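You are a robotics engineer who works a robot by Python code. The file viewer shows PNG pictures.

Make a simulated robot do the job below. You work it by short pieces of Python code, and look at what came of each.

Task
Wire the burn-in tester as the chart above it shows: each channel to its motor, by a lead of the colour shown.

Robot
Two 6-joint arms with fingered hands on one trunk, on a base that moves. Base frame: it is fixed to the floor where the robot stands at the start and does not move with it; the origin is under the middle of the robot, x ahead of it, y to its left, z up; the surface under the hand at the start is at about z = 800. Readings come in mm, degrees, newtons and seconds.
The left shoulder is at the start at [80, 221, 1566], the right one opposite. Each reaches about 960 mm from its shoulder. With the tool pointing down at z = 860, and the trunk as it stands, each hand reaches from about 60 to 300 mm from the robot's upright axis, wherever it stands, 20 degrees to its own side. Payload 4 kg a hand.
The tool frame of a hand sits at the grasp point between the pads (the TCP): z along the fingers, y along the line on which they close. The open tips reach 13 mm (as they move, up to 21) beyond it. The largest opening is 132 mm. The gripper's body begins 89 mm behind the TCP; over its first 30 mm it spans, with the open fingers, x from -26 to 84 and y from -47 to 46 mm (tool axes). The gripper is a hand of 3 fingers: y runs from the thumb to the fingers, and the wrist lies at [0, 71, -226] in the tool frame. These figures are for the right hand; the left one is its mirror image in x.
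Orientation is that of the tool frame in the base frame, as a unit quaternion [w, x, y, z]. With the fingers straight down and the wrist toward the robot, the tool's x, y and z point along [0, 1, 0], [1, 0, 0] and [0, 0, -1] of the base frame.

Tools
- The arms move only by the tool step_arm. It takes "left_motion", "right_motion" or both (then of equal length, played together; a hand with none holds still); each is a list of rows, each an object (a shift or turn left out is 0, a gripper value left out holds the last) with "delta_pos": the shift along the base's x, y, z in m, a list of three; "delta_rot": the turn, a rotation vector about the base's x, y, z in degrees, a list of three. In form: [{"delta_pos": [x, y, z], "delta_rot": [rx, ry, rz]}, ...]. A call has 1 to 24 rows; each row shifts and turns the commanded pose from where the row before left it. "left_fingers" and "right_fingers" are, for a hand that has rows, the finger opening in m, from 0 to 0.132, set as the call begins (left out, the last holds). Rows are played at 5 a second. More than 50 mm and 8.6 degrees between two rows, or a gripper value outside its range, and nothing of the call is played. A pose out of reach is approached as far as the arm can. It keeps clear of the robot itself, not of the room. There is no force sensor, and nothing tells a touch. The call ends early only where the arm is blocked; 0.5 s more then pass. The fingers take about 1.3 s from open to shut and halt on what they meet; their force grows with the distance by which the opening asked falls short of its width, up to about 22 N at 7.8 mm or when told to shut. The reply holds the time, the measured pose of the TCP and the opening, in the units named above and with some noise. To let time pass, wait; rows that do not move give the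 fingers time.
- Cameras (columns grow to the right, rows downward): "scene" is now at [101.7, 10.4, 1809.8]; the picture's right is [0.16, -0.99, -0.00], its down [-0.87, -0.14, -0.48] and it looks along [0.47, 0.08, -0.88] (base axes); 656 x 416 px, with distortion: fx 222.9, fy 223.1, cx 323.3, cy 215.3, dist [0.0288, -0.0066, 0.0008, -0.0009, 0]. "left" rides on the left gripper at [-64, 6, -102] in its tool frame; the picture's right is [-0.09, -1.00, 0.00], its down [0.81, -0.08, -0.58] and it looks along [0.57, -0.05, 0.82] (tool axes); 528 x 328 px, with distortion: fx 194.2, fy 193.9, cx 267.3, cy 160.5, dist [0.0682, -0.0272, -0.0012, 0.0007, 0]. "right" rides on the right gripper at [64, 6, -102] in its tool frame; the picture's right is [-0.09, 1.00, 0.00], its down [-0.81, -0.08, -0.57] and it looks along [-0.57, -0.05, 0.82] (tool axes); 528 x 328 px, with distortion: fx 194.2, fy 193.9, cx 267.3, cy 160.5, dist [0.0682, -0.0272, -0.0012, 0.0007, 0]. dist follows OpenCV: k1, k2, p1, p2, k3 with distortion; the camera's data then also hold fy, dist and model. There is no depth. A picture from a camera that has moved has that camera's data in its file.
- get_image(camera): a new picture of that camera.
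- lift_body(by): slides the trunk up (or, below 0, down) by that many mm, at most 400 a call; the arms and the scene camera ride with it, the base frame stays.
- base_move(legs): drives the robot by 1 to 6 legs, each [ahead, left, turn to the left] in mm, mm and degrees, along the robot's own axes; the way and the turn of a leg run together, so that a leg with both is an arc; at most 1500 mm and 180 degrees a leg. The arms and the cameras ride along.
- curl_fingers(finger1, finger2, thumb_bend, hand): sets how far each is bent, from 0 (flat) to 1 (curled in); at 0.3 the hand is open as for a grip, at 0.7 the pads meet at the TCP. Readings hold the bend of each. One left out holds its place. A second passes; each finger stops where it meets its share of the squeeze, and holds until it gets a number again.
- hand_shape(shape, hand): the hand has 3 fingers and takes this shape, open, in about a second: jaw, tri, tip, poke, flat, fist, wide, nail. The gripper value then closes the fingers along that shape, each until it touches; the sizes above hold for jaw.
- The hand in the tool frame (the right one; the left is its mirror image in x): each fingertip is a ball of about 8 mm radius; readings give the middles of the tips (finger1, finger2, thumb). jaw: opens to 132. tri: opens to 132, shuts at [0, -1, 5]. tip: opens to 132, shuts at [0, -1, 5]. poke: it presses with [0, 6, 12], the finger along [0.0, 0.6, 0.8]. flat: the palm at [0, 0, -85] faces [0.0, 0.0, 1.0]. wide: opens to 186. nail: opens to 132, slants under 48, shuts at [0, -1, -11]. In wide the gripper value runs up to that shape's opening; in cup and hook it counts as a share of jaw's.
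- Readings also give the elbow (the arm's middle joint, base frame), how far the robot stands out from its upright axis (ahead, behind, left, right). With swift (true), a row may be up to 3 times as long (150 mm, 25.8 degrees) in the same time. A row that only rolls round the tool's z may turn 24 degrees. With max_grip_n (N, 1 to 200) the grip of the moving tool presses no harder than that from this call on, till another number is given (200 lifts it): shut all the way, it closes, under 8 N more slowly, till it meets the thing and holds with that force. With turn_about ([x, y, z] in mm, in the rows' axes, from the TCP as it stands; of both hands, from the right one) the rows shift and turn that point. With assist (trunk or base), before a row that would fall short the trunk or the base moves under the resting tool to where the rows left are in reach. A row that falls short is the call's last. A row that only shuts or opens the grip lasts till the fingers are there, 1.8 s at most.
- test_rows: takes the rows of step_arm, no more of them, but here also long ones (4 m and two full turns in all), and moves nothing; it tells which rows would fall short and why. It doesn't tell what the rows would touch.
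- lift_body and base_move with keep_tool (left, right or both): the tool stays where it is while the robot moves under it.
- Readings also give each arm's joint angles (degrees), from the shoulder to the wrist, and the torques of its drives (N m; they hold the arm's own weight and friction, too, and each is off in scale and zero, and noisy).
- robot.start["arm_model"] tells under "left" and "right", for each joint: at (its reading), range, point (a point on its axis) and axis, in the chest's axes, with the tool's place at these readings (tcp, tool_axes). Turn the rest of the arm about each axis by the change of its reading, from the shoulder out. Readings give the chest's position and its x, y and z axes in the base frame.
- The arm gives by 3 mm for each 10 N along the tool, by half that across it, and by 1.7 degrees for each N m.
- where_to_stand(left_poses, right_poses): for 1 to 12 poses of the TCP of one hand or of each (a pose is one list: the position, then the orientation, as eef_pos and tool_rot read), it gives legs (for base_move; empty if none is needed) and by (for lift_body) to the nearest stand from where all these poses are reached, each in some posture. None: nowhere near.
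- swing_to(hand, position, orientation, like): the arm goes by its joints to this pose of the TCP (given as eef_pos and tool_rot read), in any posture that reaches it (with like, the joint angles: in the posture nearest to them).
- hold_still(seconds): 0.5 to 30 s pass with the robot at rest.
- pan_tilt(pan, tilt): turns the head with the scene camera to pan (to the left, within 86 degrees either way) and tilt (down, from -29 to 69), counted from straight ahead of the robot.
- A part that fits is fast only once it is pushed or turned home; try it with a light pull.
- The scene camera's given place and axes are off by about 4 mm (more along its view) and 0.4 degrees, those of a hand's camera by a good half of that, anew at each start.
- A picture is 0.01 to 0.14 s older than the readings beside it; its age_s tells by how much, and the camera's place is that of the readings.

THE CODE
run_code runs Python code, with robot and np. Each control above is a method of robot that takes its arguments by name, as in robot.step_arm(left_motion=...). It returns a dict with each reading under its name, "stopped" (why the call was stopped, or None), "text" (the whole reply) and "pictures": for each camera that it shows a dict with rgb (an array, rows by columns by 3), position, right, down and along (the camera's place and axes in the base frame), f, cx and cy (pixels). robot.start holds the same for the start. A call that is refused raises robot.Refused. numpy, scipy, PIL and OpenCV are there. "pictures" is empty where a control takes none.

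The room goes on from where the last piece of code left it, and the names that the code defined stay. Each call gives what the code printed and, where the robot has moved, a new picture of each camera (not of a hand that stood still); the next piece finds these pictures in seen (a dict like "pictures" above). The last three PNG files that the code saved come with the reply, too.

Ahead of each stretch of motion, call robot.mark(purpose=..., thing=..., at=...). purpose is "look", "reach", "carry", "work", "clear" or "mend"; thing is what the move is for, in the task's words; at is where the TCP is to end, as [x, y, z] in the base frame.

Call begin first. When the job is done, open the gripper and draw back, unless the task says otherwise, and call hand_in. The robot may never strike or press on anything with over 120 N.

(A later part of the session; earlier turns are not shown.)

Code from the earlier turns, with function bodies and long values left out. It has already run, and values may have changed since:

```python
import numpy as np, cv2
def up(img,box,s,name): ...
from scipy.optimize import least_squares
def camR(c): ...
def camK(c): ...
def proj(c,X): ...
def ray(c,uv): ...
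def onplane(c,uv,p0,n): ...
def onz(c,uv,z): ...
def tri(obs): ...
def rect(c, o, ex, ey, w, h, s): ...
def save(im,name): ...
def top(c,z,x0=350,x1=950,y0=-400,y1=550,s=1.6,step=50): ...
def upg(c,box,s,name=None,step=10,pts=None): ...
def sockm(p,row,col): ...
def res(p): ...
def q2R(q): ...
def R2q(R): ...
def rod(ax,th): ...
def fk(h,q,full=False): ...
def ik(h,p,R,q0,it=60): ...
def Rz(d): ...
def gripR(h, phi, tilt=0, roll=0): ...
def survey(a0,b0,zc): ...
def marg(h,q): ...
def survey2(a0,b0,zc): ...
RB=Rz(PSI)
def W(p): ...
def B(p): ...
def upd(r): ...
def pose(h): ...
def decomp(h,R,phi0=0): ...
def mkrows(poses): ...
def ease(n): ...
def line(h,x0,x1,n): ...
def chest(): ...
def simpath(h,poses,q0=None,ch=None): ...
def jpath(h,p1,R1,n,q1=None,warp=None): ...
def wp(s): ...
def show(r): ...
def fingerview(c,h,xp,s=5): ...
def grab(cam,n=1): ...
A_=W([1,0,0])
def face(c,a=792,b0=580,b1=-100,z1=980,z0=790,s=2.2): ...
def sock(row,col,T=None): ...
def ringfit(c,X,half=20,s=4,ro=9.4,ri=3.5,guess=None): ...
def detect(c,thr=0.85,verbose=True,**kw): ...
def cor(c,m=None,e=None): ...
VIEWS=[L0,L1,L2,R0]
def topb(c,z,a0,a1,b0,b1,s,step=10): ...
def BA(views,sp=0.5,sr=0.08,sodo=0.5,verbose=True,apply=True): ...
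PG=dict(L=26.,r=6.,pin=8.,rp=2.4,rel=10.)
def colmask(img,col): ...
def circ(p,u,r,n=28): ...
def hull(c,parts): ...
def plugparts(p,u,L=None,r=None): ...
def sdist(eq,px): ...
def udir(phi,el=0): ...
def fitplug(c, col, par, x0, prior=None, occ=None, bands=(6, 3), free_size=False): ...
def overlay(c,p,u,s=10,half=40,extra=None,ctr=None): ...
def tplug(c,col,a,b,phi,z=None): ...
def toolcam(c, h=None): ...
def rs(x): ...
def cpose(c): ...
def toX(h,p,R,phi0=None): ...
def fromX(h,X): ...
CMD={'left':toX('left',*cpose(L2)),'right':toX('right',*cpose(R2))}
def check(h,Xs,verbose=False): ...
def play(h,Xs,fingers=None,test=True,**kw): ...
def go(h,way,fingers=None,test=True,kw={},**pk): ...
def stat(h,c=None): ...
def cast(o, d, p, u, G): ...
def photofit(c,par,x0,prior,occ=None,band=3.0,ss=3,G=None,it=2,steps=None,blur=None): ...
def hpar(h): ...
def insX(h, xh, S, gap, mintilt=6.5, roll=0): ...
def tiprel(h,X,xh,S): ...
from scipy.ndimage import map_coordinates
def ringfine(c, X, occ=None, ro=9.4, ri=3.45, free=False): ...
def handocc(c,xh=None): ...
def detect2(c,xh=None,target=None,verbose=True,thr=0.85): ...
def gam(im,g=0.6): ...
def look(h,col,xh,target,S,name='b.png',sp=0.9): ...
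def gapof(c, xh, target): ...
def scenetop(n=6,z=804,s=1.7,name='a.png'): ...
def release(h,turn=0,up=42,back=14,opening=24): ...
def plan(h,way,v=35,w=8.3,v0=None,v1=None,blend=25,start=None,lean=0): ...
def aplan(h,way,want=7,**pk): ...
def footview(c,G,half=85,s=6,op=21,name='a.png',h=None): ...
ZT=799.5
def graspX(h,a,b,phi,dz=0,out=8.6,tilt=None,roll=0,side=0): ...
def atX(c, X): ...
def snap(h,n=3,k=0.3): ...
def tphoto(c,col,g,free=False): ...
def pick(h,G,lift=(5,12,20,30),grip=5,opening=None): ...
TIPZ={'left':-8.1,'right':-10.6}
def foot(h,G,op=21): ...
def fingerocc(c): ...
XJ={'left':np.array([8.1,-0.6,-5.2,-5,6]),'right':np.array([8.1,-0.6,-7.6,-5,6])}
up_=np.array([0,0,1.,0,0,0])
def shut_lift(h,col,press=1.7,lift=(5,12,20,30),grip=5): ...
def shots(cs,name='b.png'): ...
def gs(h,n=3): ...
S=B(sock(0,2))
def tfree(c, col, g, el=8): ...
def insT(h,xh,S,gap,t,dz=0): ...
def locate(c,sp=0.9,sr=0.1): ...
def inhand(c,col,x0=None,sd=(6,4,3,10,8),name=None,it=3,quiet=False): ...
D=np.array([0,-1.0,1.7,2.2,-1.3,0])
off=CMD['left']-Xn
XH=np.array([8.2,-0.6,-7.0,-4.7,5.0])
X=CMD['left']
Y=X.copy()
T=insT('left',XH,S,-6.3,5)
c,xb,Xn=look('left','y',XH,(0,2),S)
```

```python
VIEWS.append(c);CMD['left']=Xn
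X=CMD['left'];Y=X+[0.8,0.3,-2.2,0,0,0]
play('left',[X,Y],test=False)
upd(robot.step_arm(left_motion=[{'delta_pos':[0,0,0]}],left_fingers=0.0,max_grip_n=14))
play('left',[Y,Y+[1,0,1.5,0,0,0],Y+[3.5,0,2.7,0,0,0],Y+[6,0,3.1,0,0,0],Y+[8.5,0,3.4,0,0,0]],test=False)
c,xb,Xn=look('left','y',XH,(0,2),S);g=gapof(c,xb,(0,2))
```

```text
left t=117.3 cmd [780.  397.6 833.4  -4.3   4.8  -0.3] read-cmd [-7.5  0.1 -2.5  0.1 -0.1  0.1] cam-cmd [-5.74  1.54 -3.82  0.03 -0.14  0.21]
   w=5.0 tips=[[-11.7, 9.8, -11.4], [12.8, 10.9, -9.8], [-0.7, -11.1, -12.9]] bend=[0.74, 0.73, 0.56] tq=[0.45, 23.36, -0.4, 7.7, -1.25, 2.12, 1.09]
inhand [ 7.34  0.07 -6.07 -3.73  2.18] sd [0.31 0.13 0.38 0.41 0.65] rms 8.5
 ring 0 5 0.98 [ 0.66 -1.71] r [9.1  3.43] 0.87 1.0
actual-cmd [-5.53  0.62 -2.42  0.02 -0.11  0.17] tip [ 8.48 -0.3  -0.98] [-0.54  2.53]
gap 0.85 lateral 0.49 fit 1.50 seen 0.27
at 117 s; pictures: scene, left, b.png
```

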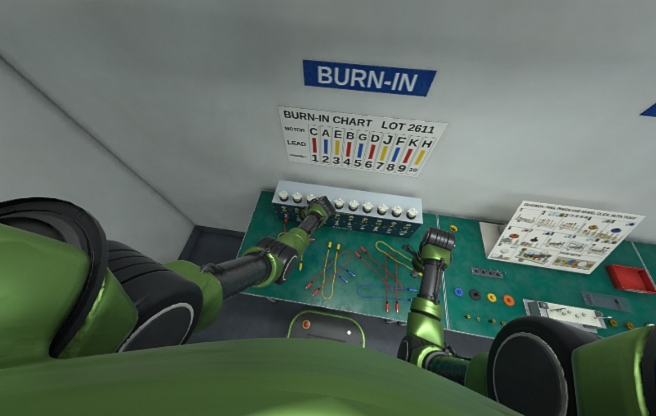

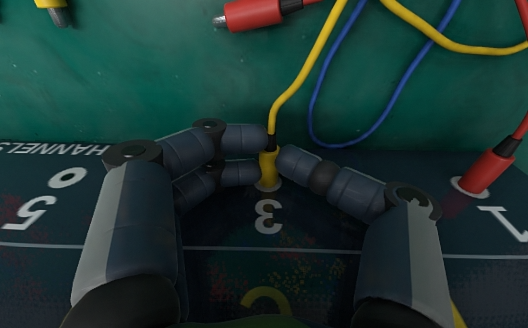

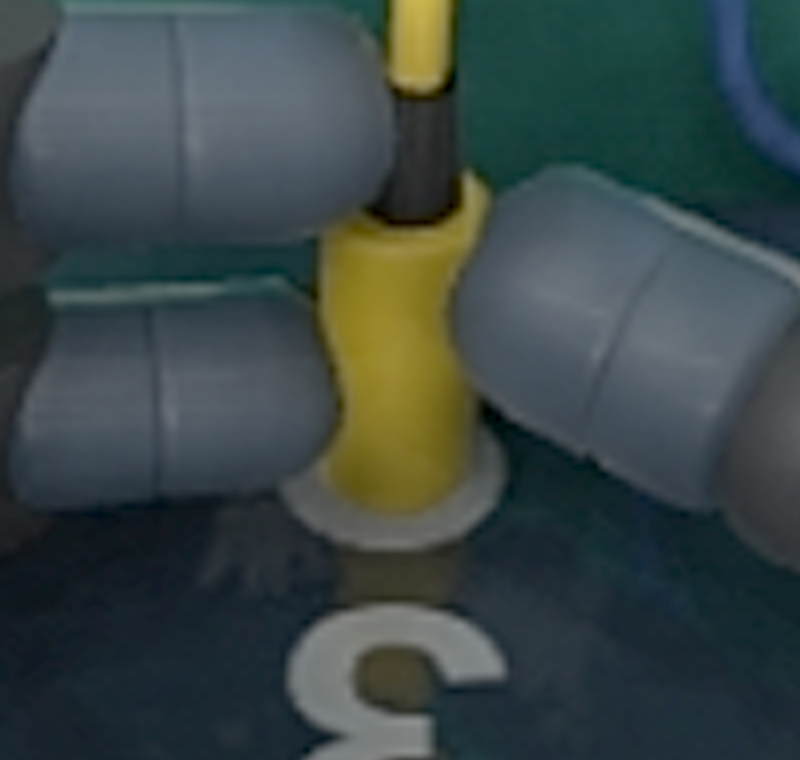

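```python
def seatw(c,col,xh,target):
    # width (mm, on the face) of the ring that shows above the plug's shoulder
    h=c['name'];tc=toolcam(c);p,u=hpar(h)(xh); F=p+u*PG['L']/2; uv=proj(tc,F)
    t=np.arange(0,26,0.1); prof=np.mean([[map_coordinates(c['rgb'][...,k].astype(float),[uv[1]+t,uv[0]+o+0*t],order=3) for k in range(3)] for o in (-1.5,-0.75,0,0.75,1.5)],0).T
    ch={'r':prof[:,0]-prof[:,1],'y':(prof[:,0]+prof[:,1])/2-prof[:,2],'b':prof[:,2]-prof[:,0]}[col]
    hi=np.median(ch[10:35]); lum=prof.min(1)
    i0=35+np.argmax(ch[35:]<hi*0.5+(2 if col=='b' else 0)); seg=lum[i0:]; k=np.argmax(seg[:70]); lo=seg[k:].min(); i1=i0+k+np.argmax(seg[k:]<(seg[k]+lo)/2)
    cc=cor(c); Q=onplane(cc,[[uv[0],uv[1]+t[i0]],[uv[0],uv[1]+t[i1]]],sock(*target),A_)
    w=np.linalg.norm(Q[1]-Q[0]); print(f'ring shows {w:.2f} mm'); return w
seatw(c,'y',xb,(0,2))
for v in VIEWS:
    if v.get('name')=='left' and abs(B(v['tp'])[0]-770)<3 and abs(B(v['tp'])[1]-522)<3 and B(v['tp'])[2]<840: seatw(v,'r',[7.9,-0.5,-5.53,-5.77,4.13],(0,0))
X=CMD['left']
play('left',[X,X+[2,0,0.6,0,0,0]],test=False)
c,xb,Xn=look('left','y',xb,(0,2),S,name=None);seatw(c,'y',xb,(0,2))
X=CMD['left'];Y=X.copy();Y[:3]=Xn[:3]+[-3.6,0,0.3]
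play('left',[X,(X+Y)/2,Y],test=False)
c,xb,Xn=look('left','y',xb,(0,2),S);seatw(c,'y',xb,(0,2))
sc=scenetop(name='c.png')
```

```text
ring shows 3.65 mm
ring shows 3.52 mm
left t=117.8 cmd [782.  397.6 834.   -4.3   4.8  -0.3] read-cmd [-8.7  0.7 -3.9 -0.1 -0.2  0.1] cam-cmd [-7.21  0.98 -3.33  0.06 -0.24  0.28]
   w=5.0 tips=[[-11.7, 9.8, -11.4], [12.8, 10.9, -9.8], [-0.7, -11.1, -12.9]] bend=[0.74, 0.73, 0.56] tq=[1.6, 25.2, -0.46, 8.96, -1.64, 2.65, 1.37]
inhand [ 6.87  0.15 -6.14 -3.55  1.61] sd [0.3  0.13 0.39 0.4  0.67] rms 9.0
 ring 0 5 0.98 [ 0.19 -0.63] r [9.1  3.38] 0.91 1.0
actual-cmd [-7.11  0.66 -2.84  0.05 -0.22  0.26] tip [ 8.42 -0.37 -0.62] [-0.68  2.99]
ring shows 3.74 mm
left t=118.6 cmd [771.3 398.3 831.5  -4.3   4.8  -0.3] read-cmd [ 1.6 -0.8 -0.5  0.1  0.2  0.1] cam-cmd [ 3.2   2.9  -0.47  0.02  0.19  0.19]
   w=5.1 tips=[[-11.7, 9.8, -11.4], [12.8, 10.9, -9.8], [-0.7, -11.1, -12.9]] bend=[0.74, 0.73, 0.56] tq=[-1.22, 12.65, -0.5, 3.25, 0.09, -0.47, -0.27]
inhand [ 7.55  0.06 -5.9  -3.81  1.69] sd [0.26 0.14 0.35 0.4  0.64] rms 8.4
 ring 0 5 0.98 [3.33 0.01] r [9.05 3.39] 0.86 1.0
actual-cmd [ 2.12  1.21  0.56 -0.03  0.19  0.14] tip [7.59 0.95 0.22] [-0.5   3.32]
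ring shows 3.71 mm
at 119 s; pictures: scene, b.png, c.png
```

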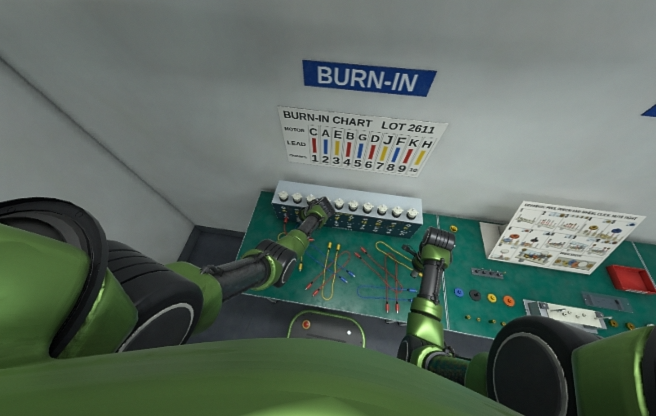

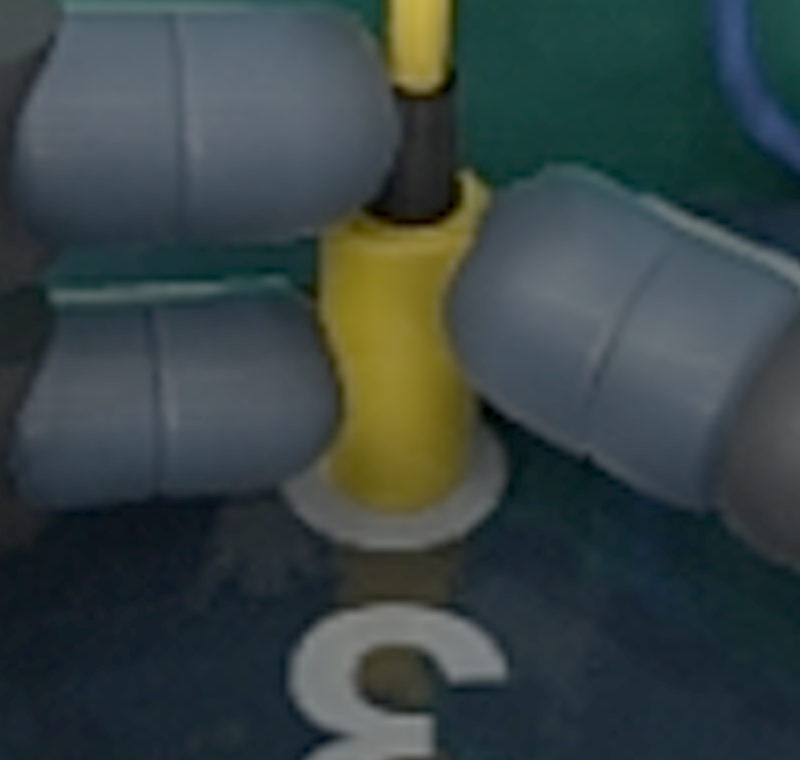

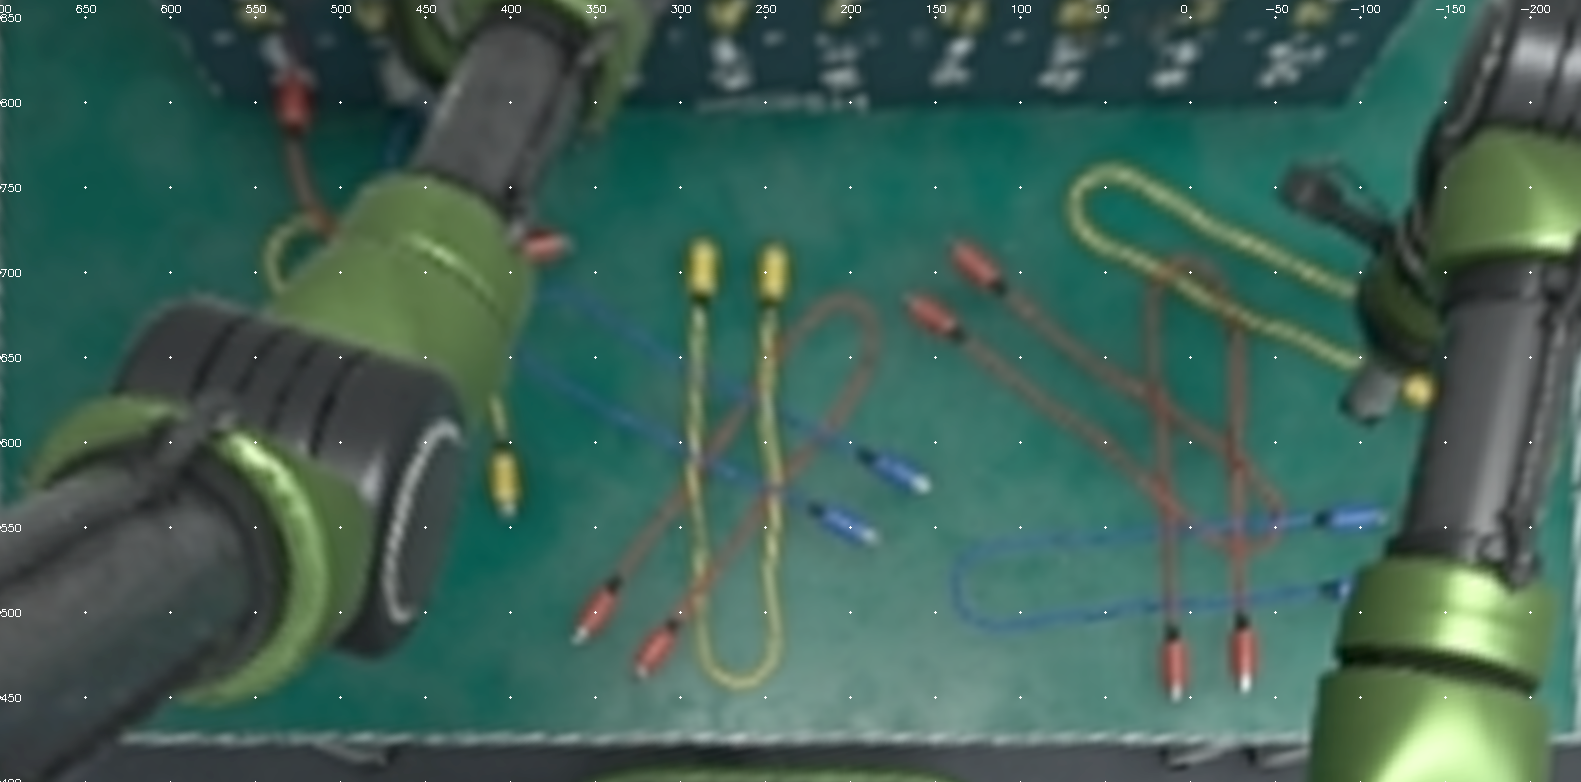

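```python
release('left',turn=12)
G=graspX('left',565,490,165)
Xs=aplan('left',[[660,450,872,85,4,0],G+[0,0,60,-10,0,0],G+[0,0,48,0,0,0]],w=8.5,blend=40,v0=25,v1=12)
robot.mark(purpose='reach',thing='blue lead, first plug',at=W(G[:3]).round().tolist())
play('left',Xs,fingers=21,max_grip_n=200)
c=snap('left')
save(gam(topb(cor(c),805,480,660,400,600,6,step=20),0.7),'a.png');sc=scenetop(name='c.png')
```

```text
plan rows 20 lean 20 margin 10.4
left t=125.6 cmd [573.1 488.5 847.7 165.    3.    0. ] read-cmd [-0.3  1.7 -0.4  0.   0.2  0.1] cam-cmd [-0.68  1.41  0.17  0.03  0.25  0.21]
   w=20.6 tips=[[-12.1, 17.5, -10.1], [11.7, 18.8, -10.3], [-0.6, -19.5, -11.4]] bend=[0.69, 0.69, 0.48] tq=[-0.53, 3.95, 0.03, 4.6, 0.84, -0.2, -0.06]
at 126 s; pictures: scene, left, a.png, c.png
```

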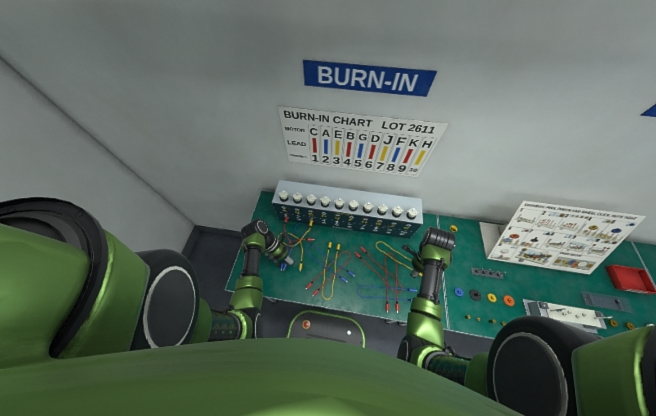

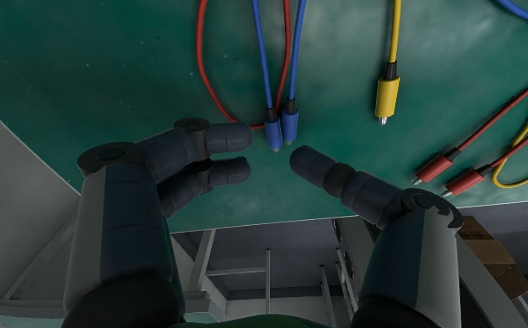

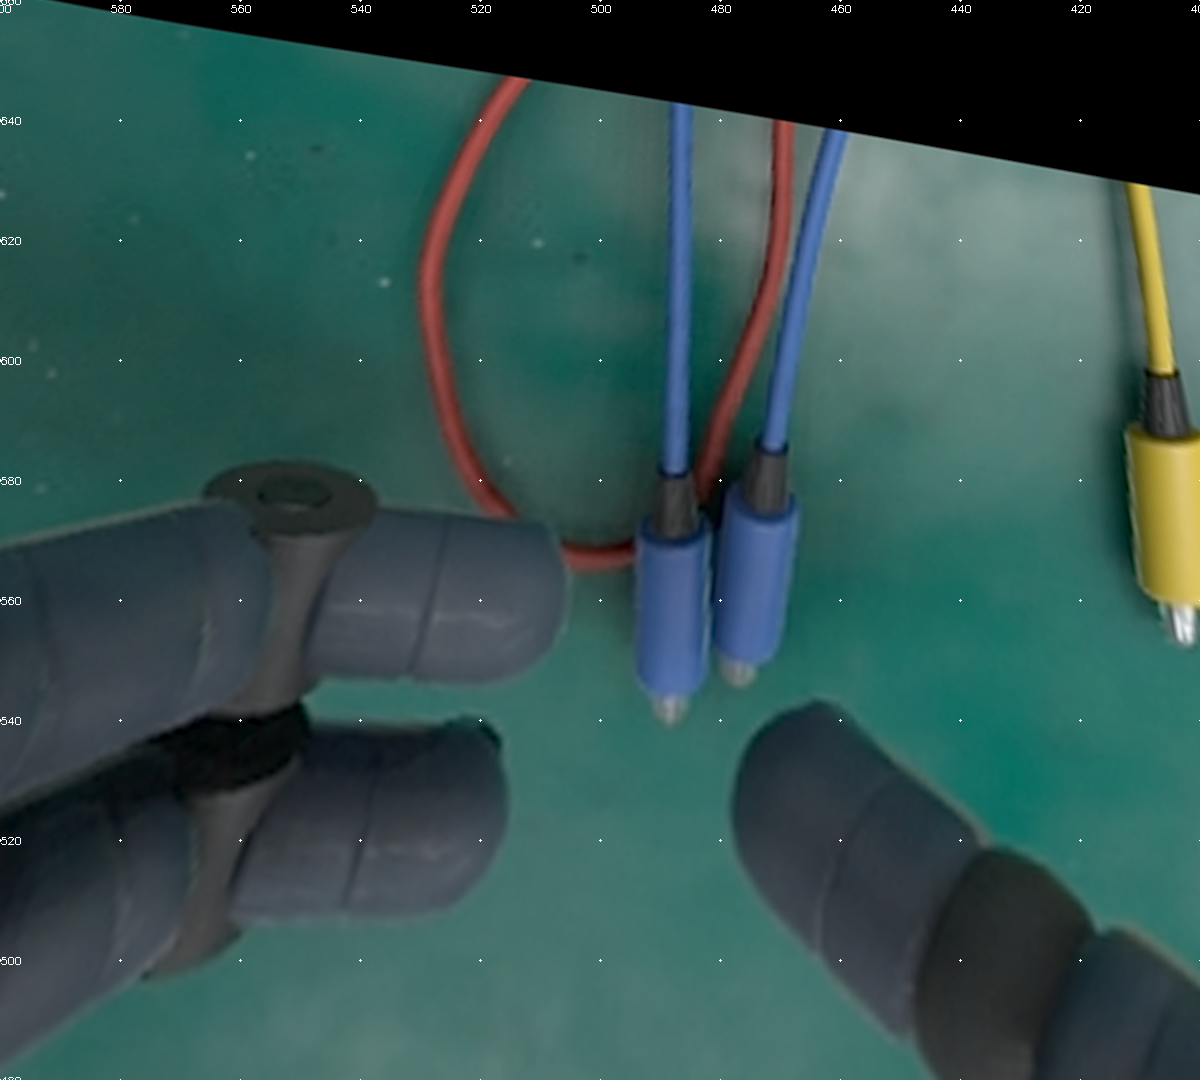

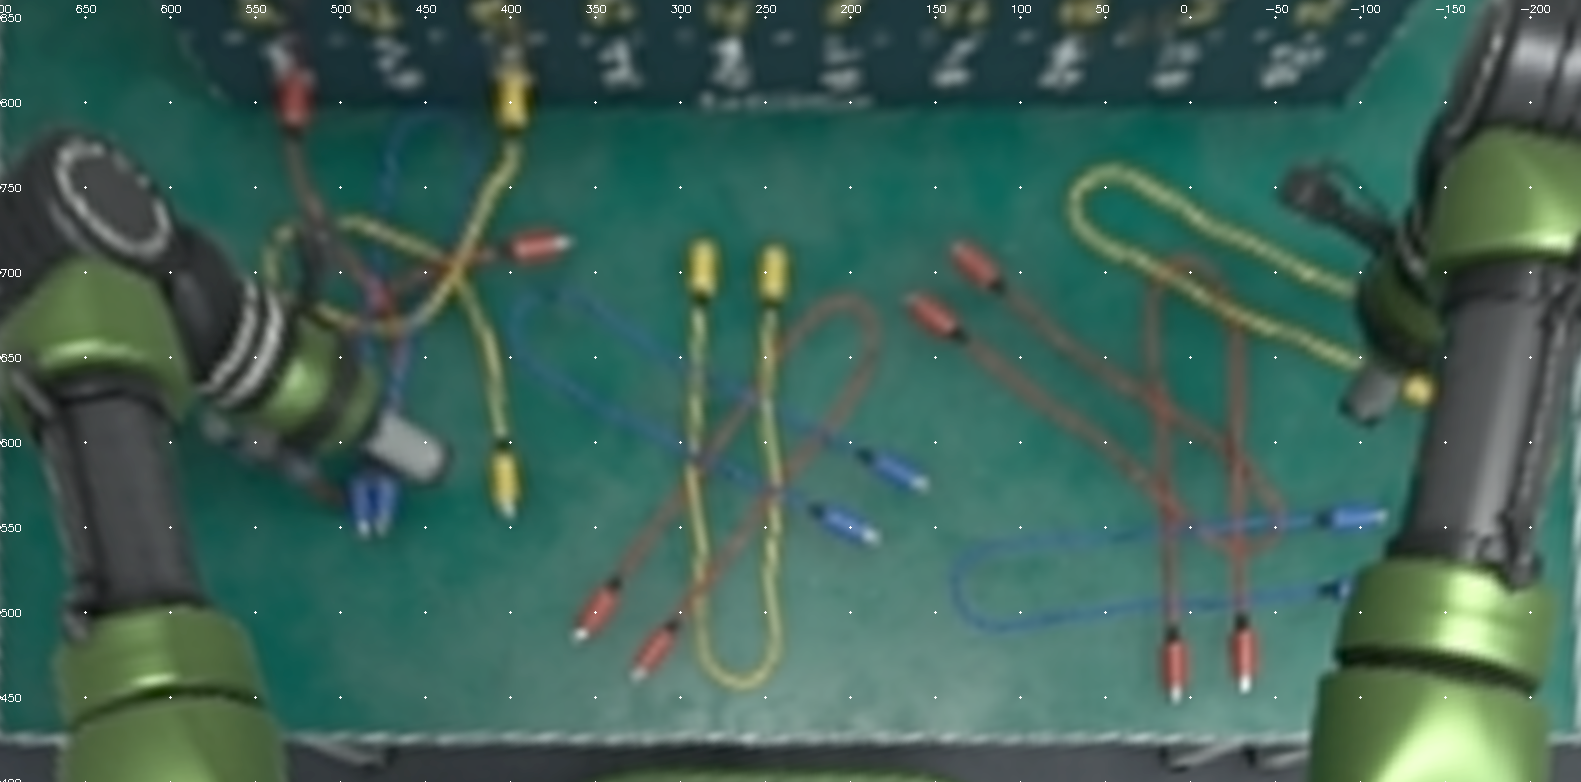

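```python
def thumbX(h,a,b,phi,dz,tilt=0,op=21):
    # hand pose with the thumb's tip over (a,b), its underside dz above the mat
    R=gripR(h,phi,tilt,0); return np.r_[np.array([a,b,ZT+8.7+dz])-R@np.array([0,-19.7-(op-21)/2,TIPZ[h]-0.5]),phi,tilt,0]
way=[thumbX('left',603,477,178,22),thumbX('left',603,477,178,12),thumbX('left',602,476.5,178,5),thumbX('left',596,471,178,4.3),thumbX('left',587,466,178,4.3),thumbX('left',577,465,178,4.3),thumbX('left',568,466,178,4.6),thumbX('left',567,468,178,6)]
X=CMD['left']
play('left',[X,X*0.6+way[0]*0.4,X*0.2+way[0]*0.8]+way)
c=snap('left')
save(gam(topb(cor(c),805,500,640,420,560,7,step=20),0.7),'a.png')
```

```text
left t=128.1 cmd [567.7 487.7 805.6 178.    0.    0. ] read-cmd [ 0.7 -0.2 -0.7  0.   0.1 -0.1] cam-cmd [ 0.3  -0.98 -1.82  0.05  0.06  0.12]
   w=20.6 tips=[[-12.1, 17.5, -10.1], [11.7, 18.8, -10.3], [-0.6, -19.5, -11.4]] bend=[0.69, 0.69, 0.48] tq=[-0.88, 3.58, 0.12, 4.34, 0.62, -0.19, -0.02]
at 128 s; pictures: scene, left, a.png
```

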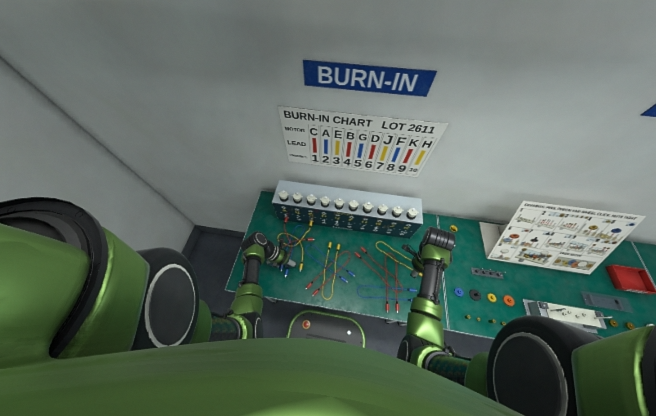

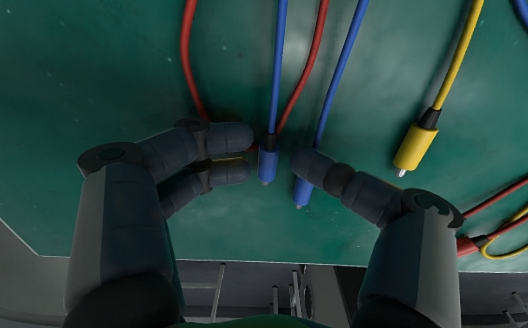

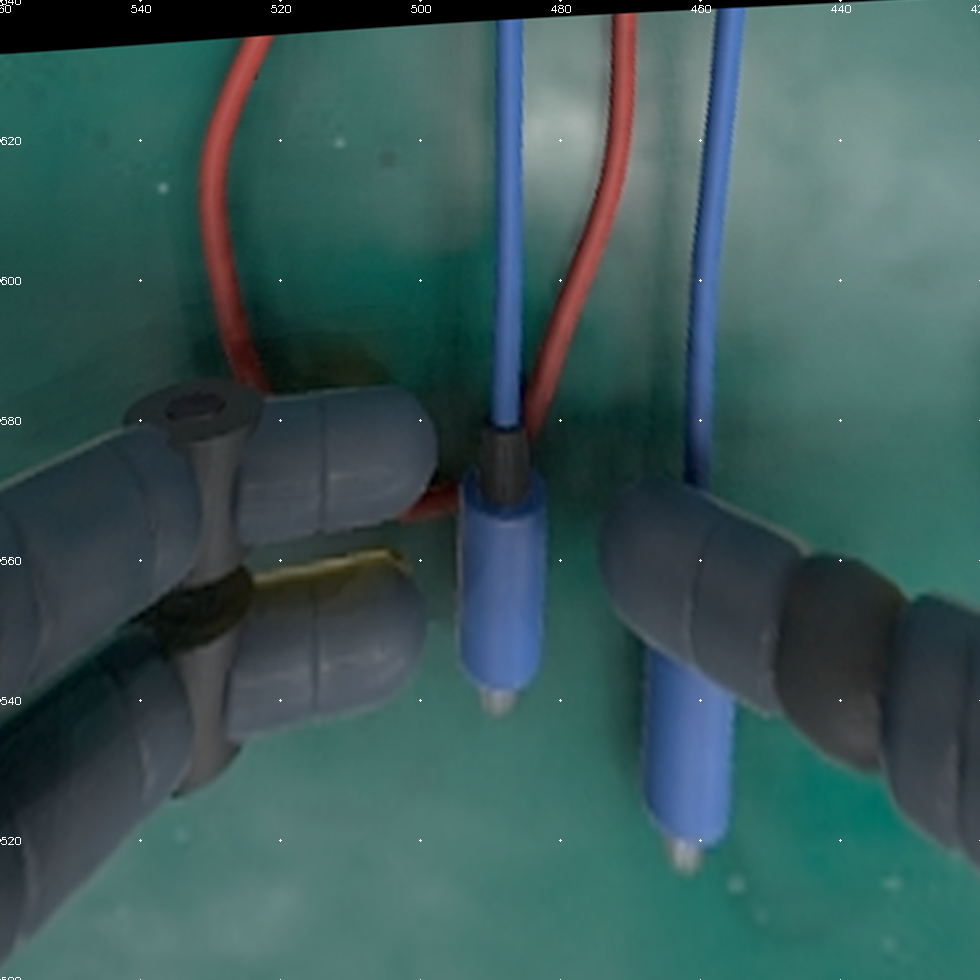

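```python
def tfree(c,col,g,el=0,z=None,sz=1.0):
    def par(x):
        e=np.radians(x[3]); return W([x[0],x[1],ZT+6*np.cos(e)+12.5*np.sqrt(np.sin(e)**2+1e-4)-0.125+x[4]]),RB@udir(x[2],x[3])
    x0=np.r_[g[:3],el,0. if z is None else z]; sd=np.array([5,5,10,15,sz])
    x,e=fitplug(cor(c),col,par,x0,prior=lambda x:(x-x0)/sd*[1,1,1,3,3],occ=fingerocc(c),bands=(8,5,3))
    x,s,e=photofit(cor(c),par,x,lambda x:(x-x0)/sd*2,occ=fingerocc(c),steps=[.25,.25,1,1,.25],it=3)
    print('on mat',x,'z',round(par(x)[0][2],1),'rms',round(e,1))
    return np.r_[x[:3],par(x)[0][2],x[3]],overlay(cor(c),*par(x),s=8,half=36)
x,im=tfree(c,'b',(559,488,179),-8,sz=2);save(gam(im,0.7),'a.png')
xh,im=inhand(c,'b',[8.5,0,-2,0,8])
```

```text
on mat [559.67 488.4  179.22  -5.35  -0.17] z 806.4 rms 6.1
inhand [ 7.29  0.75 -2.31 -1.26  6.33] sd [0.35 0.09 0.43 0.24 0.48] rms 6.0
at 128 s; pictures: a.png
```

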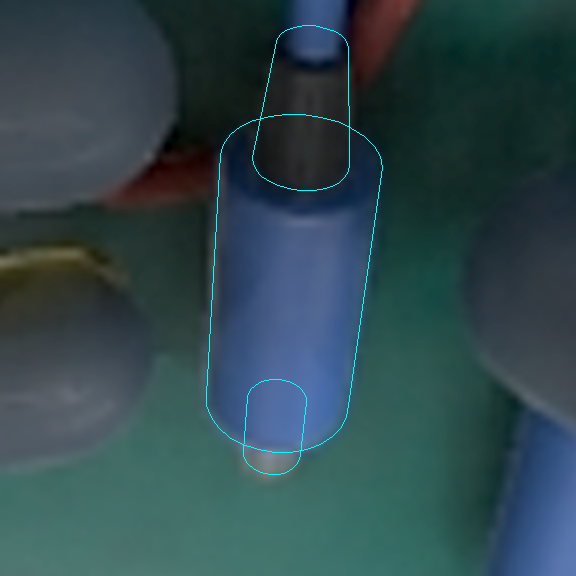

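```python
def take(h,col,G,grip=12,lift=(4,10,18),x0=None,via=(),opening=None):
    X=CMD[h]; d=X[2]-G[2]
    hs=[q for q in (22,14,8,3.5) if q<d-1]
    pts=[X]+[G+(X-G)*np.array([1,1,0,1,1,1])*max(0,(q-12)/max(d-12,1))**2+up_*q for q in hs]+[G]
    play(h,pts,test=False,fingers=opening)
    c0=gs(h)
    upd(robot.step_arm(**{h+'_motion':[{'delta_pos':[0,0,0]}],h+'_fingers':0.0},max_grip_n=grip))
    c1=gs(h,4)
    play(h,[G]+[G+up_*q for q in lift],test=False)
    c2=gs(h,4);shots((c0,c1,c2))
    x0=np.array(XJ[h] if x0 is None else x0,float)
    xa,im=inhand(c1,col,x0);xb,im=inhand(c2,col,xa)
    return xb,(c0,c1,c2)
XJ={'left':np.array([8.1,-0.6,-6.2,-4.5,4]),'right':np.array([8.1,-0.6,-8.6,-4.5,4])}
G=graspX('left',x[0],x[1],x[2]-2,dz=-2.6,out=8.5,tilt=0)
xh,cs=take('left','b',G,x0=[8.1,-0.6,-7.5,-4.5,5])
```

```text
left t=128.9 cmd [568.2 488.6 796.5 177.2   0.    0. ] read-cmd [ 0.4  0.   1.7 -0.3  0.2  0. ] cam-cmd [ 0.26  0.43  1.6  -0.31  0.17  0.11]
   w=20.6 tips=[[-12.1, 17.5, -10.1], [11.7, 18.8, -10.3], [0.0, -19.1, -11.8]] bend=[0.69, 0.69, 0.48] tq=[-0.21, 4.36, -0.79, 2.73, 0.43, 0.08, -0.08]
left t=130.1 cmd [568.2 488.6 796.5 177.2   0.    0. ] read-cmd [-0.   0.5 -0.4 -0.3  0.2 -0.1] cam-cmd [-1.71  1.06  2.92 -0.36  0.19  0.  ]
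   w=6.8 tips=[[-11.8, 9.9, -10.7], [11.8, 10.8, -11.0], [-0.4, -12.6, -12.6]] bend=[0.74, 0.73, 0.55] tq=[-1.0, 3.7, -0.04, 3.67, 0.49, 0.03, -0.03]
left t=131.2 cmd [568.2 488.6 814.5 177.2   0.    0. ] read-cmd [-0.1  0.6 -0.1 -0.3  0.2 -0.1] cam-cmd [-1.04  0.67 -0.66 -0.28  0.21  0.07]
   w=6.9 tips=[[-11.8, 9.9, -10.7], [11.8, 10.8, -11.0], [-0.4, -12.6, -12.6]] bend=[0.74, 0.73, 0.55] tq=[-0.16, 4.33, -0.37, 3.76, 0.81, -0.19, -0.23]
inhand [ 9.72 -1.3  -8.36 -7.09  6.62] sd [0.25 0.1  0.31 0.28 0.41] rms 5.4
inhand [ 8.93 -1.24 -9.13 -7.27  7.89] sd [0.26 0.09 0.31 0.3  0.42] rms 5.5
at 131 s; pictures: scene, left, b.png
```

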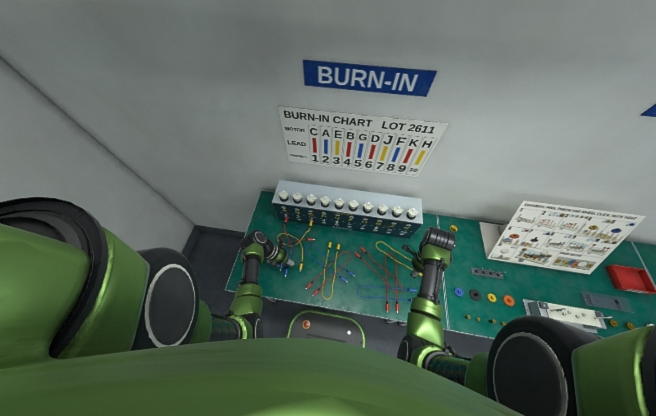

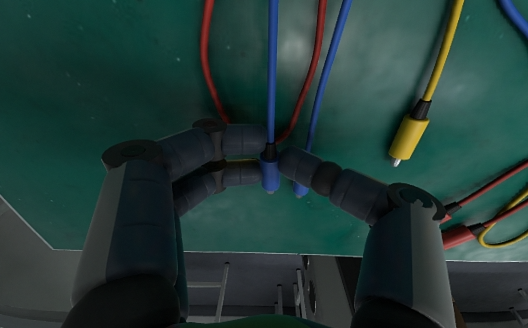

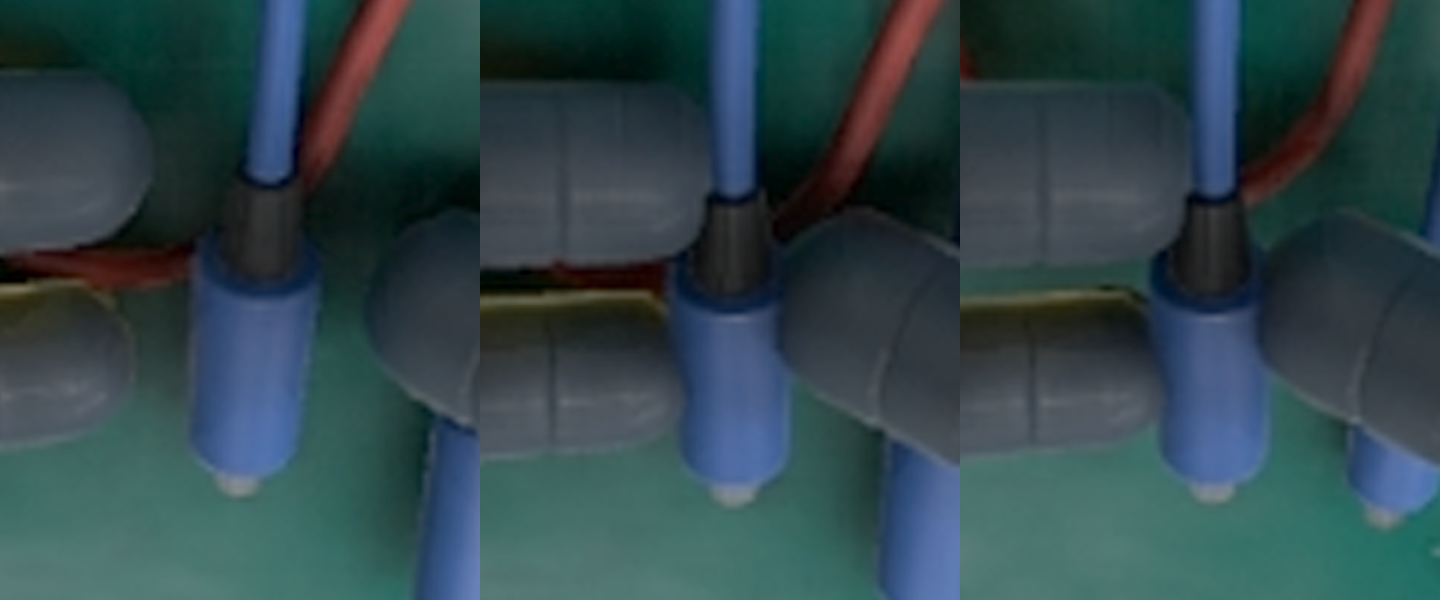

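```python
XH=np.array([9.2,-1.25,-8.8,-7.2,7.4])
S=B(sock(0,1));P=insX('left',XH,S,14,mintilt=5);print(P)
robot.mark(purpose='carry',thing='blue lead to channel 2',at=W(P[:3]+[22,0,0]).round().tolist())
Xs=aplan('left',[[560,505,828,135,2,0],[580,535,840,70,4,0],[630,530,845,10,6,0],[700,485,845,-15,7,0],P+[-14,3,3,-3,0,0],P],v=22,blend=30,v0=8,v1=6,w=8.3)
n=int(np.argmax(Xs[:,3]<25))
play('left',Xs[:n+1])
c3=gs('left');xh,im=inhand(c3,'b',XH);shots((cs[2],c3));sc=scenetop(name='c.png')
```

```text
[750.59 459.44 829.6   -7.03   7.46   0.  ]
plan rows 28 lean 8 margin 7.3
left t=135.6 cmd [620.6 530.8 844.   21.6   5.6  -2.2] read-cmd [-0.2 -0.2  0.2 -0.2 -0.1  0. ] cam-cmd [ 1.23  1.27 -0.03 -0.06 -0.16 -0.03]
   w=6.9 tips=[[-11.8, 9.9, -10.7], [11.8, 10.8, -11.0], [-0.4, -12.6, -12.6]] bend=[0.74, 0.73, 0.55] tq=[-1.7, 5.6, -0.94, 5.14, -0.16, 0.0, -0.11]
inhand [ 9.67 -1.13 -8.2  -7.23  7.26] sd [0.34 0.09 0.4  0.28 0.48] rms 6.1
at 136 s; pictures: scene, left, b.png, c.png
```

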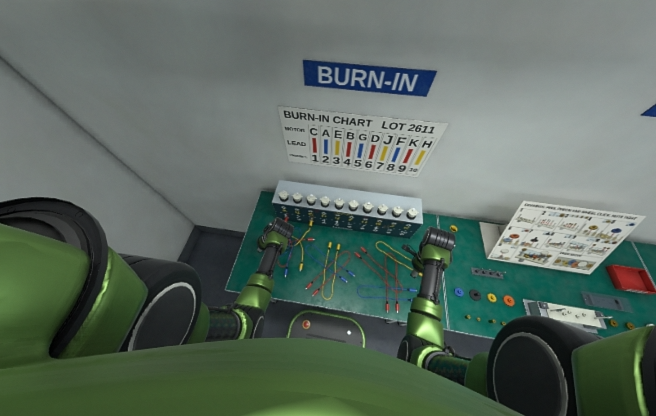

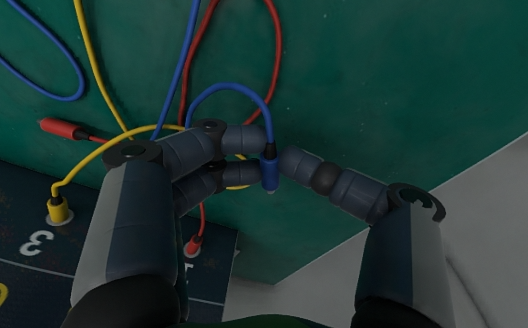

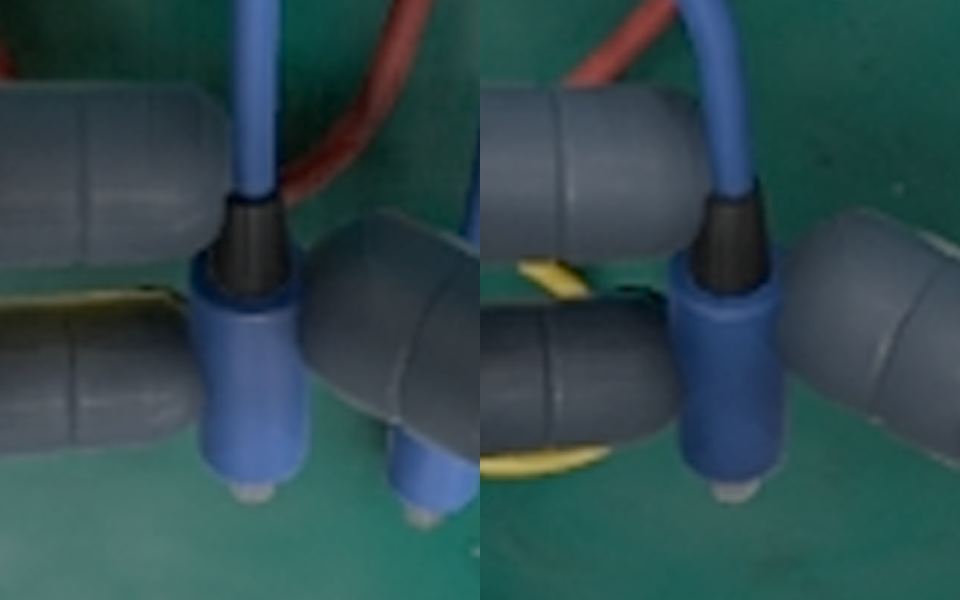

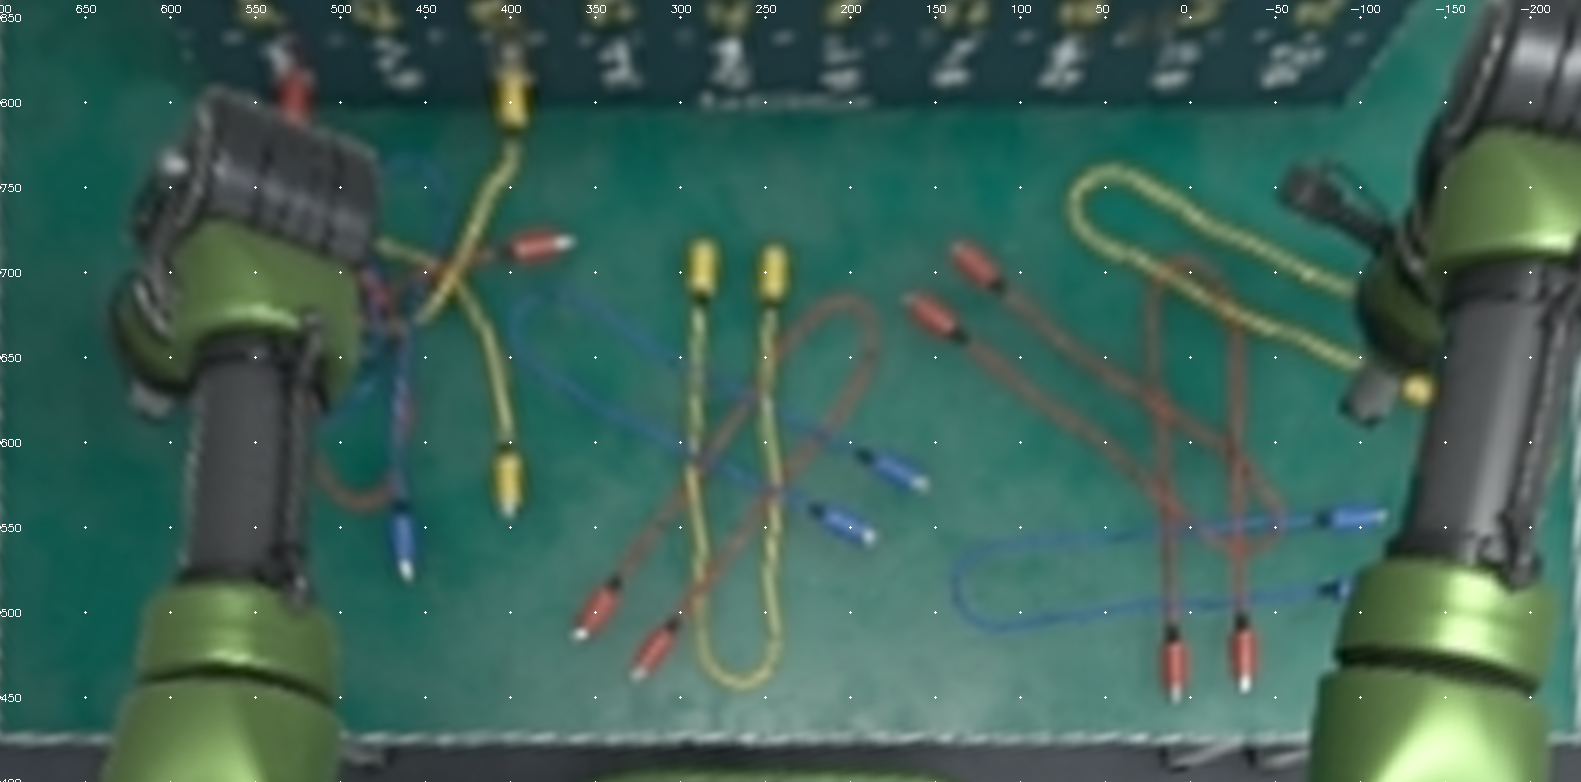

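```python
play('left',Xs[n:])
c,xb,Xn=look('left','b',XH,(0,1),S)
```

```text
left t=137.8 cmd [750.6 459.4 829.6  -7.    7.5   0. ] read-cmd [-0.8 -0.6 -0.5 -0.4 -0.  -0.1] cam-cmd [-0.14  0.37  0.58 -0.4  -0.05 -0.16]
   w=6.5 tips=[[-11.8, 9.9, -10.7], [11.8, 10.8, -11.0], [-0.4, -12.6, -12.6]] bend=[0.74, 0.73, 0.55] tq=[-0.56, 11.26, -0.35, 4.09, -0.05, 0.1, -0.01]
inhand [ 9.74 -1.51 -9.4  -8.03  3.1 ] sd [0.35 0.12 0.41 0.31 0.52] rms 10.9
 ring 0 2 0.97 [-0.19 -0.55] r [9.24 3.38] 0.99 0.88
 ring 0 5 0.98 [-1.3  -0.33] r [9.2  3.46] 1.07 1.0
actual-cmd [ 0.57  0.55  0.58 -0.4  -0.05 -0.11] tip [-12.99   0.87   2.75] [0.62 4.22]
at 138 s; pictures: scene, left, b.png
```

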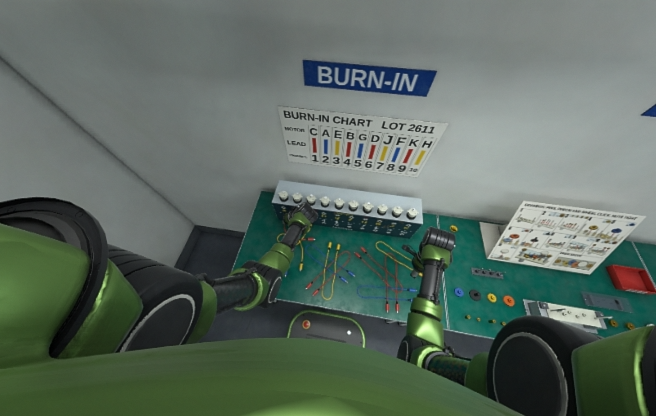

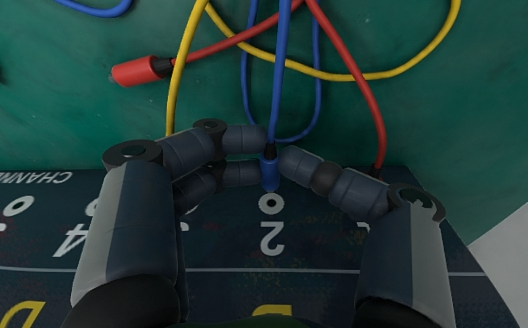

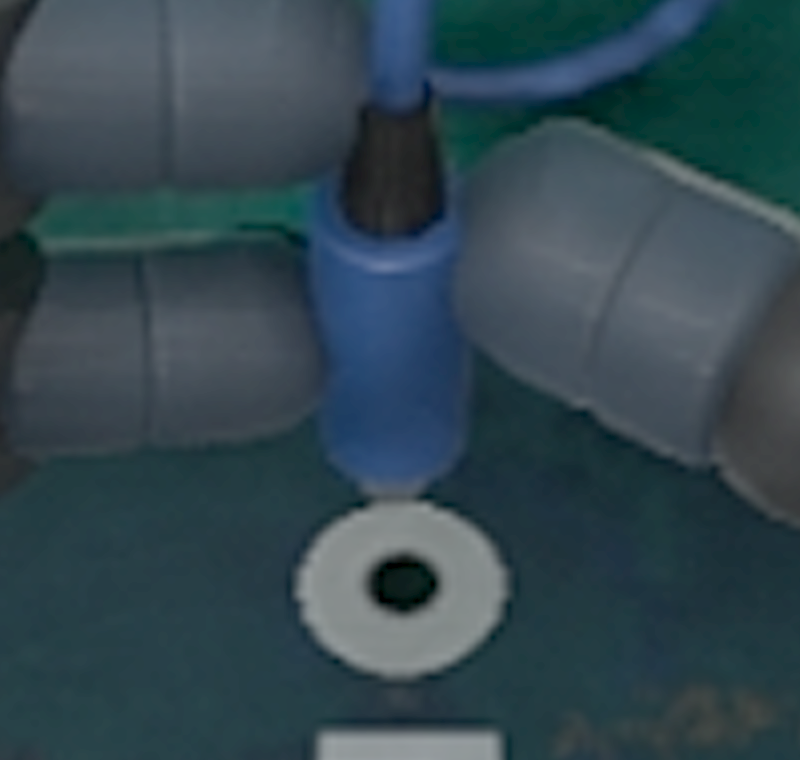

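```python
def ringocc(c,target):
    o=np.zeros(c['rgb'].shape[:2],np.uint8); X=sock(*target)
    cc=cor(c)
    for r_,k_,u in c.get('det',[]):
        if (r_,k_)==target: X=onplane(cc,u,X,A_)
    cv2.fillConvexPoly(o,np.round(proj(cc,circ(X,A_,10.8))).astype(np.int32),1); return o>0
def inhand(c,col,x0=None,sd=(6,4,3,10,8),name=None,it=3,quiet=False,target=None):
    h=c['name'];tc=toolcam(c);par=hpar(h)
    x0=np.array(x0,float); sd=np.array(sd,float); occ=fingerocc(c)
    x1,e=fitplug(tc,col,par,x0,prior=lambda x:(x-x0)/np.array([3,2,1.5,6,2.5])*np.array([.5,.5,3,.5,3]),occ=occ,bands=(7,3))
    if target is not None:
        body=np.zeros(occ.shape,np.uint8); cv2.fillConvexPoly(body,np.round(hull(tc,plugparts(*par(x1))['body'])[0]).astype(np.int32),1)
        occ=occ|(ringocc(c,target)&~(cv2.erode(body,np.ones((3,3),np.uint8))>0))
    x,s,e=photofit(tc,par,x1,lambda x:(x-x0)/sd*2,occ=occ,steps=[.25,.25,.25,1,1],ss=3,it=it)
    im=overlay(tc,*par(x),s=9,half=40)
    if not quiet: print('inhand',x,'rms',round(e,1))
    if name: save(im,name)
    return x,im
def track(cref,xref,c,col):
    # how the plug has moved in the hand since cref: shift of its nose and tail in the picture (pixels)
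    h=c['name'];tc=toolcam(c);p,u=hpar(h)(xref);out=[]
    def ch(q):
        f=q['rgb'].astype(np.float32)+4; R,G,Bl=f[...,0],f[...,1],f[...,2]
        v={'r':R-np.maximum(G,Bl),'y':np.minimum(R,G)-Bl,'b':Bl-(R+G)/2}[col]; return np.maximum(v,0)
    a,b=ch(cref),ch(c)
    for s in (PG['L']/2,-PG['L']/2):
        m=proj(tc,p+u*s+np.array([0,0,-4.]))
        I,J=np.meshgrid(np.arange(-8,9)+m[0],np.arange(-7,8)+m[1])
        A0=map_coordinates(a,[J,I],order=3).ravel()
        def res(d):
            Bq=map_coordinates(b,[J+d[1],I+d[0]],order=3).ravel(); M=np.c_[Bq,np.ones(len(Bq))]; return M@np.linalg.lstsq(M,A0,rcond=None)[0]-A0
        out.append(least_squares(res,[0,0],diff_step=None,x_scale=1).x)
    return np.array(out)
xb,im=inhand(c,'b',XH,target=(0,1))
print(track(c3,xh,c,'b'),track(cs[2],xh,c3,'b'))
shots((cs[2],c3,c))
```

```text
inhand [ 8.36 -0.87 -9.44 -6.63  9.63] rms 6.2
[[-0.06  0.25]
 [ 0.    0.  ]] [[-0.62 -0.62]
 [ 0.07 -0.92]]
at 138 s; pictures: b.png
```

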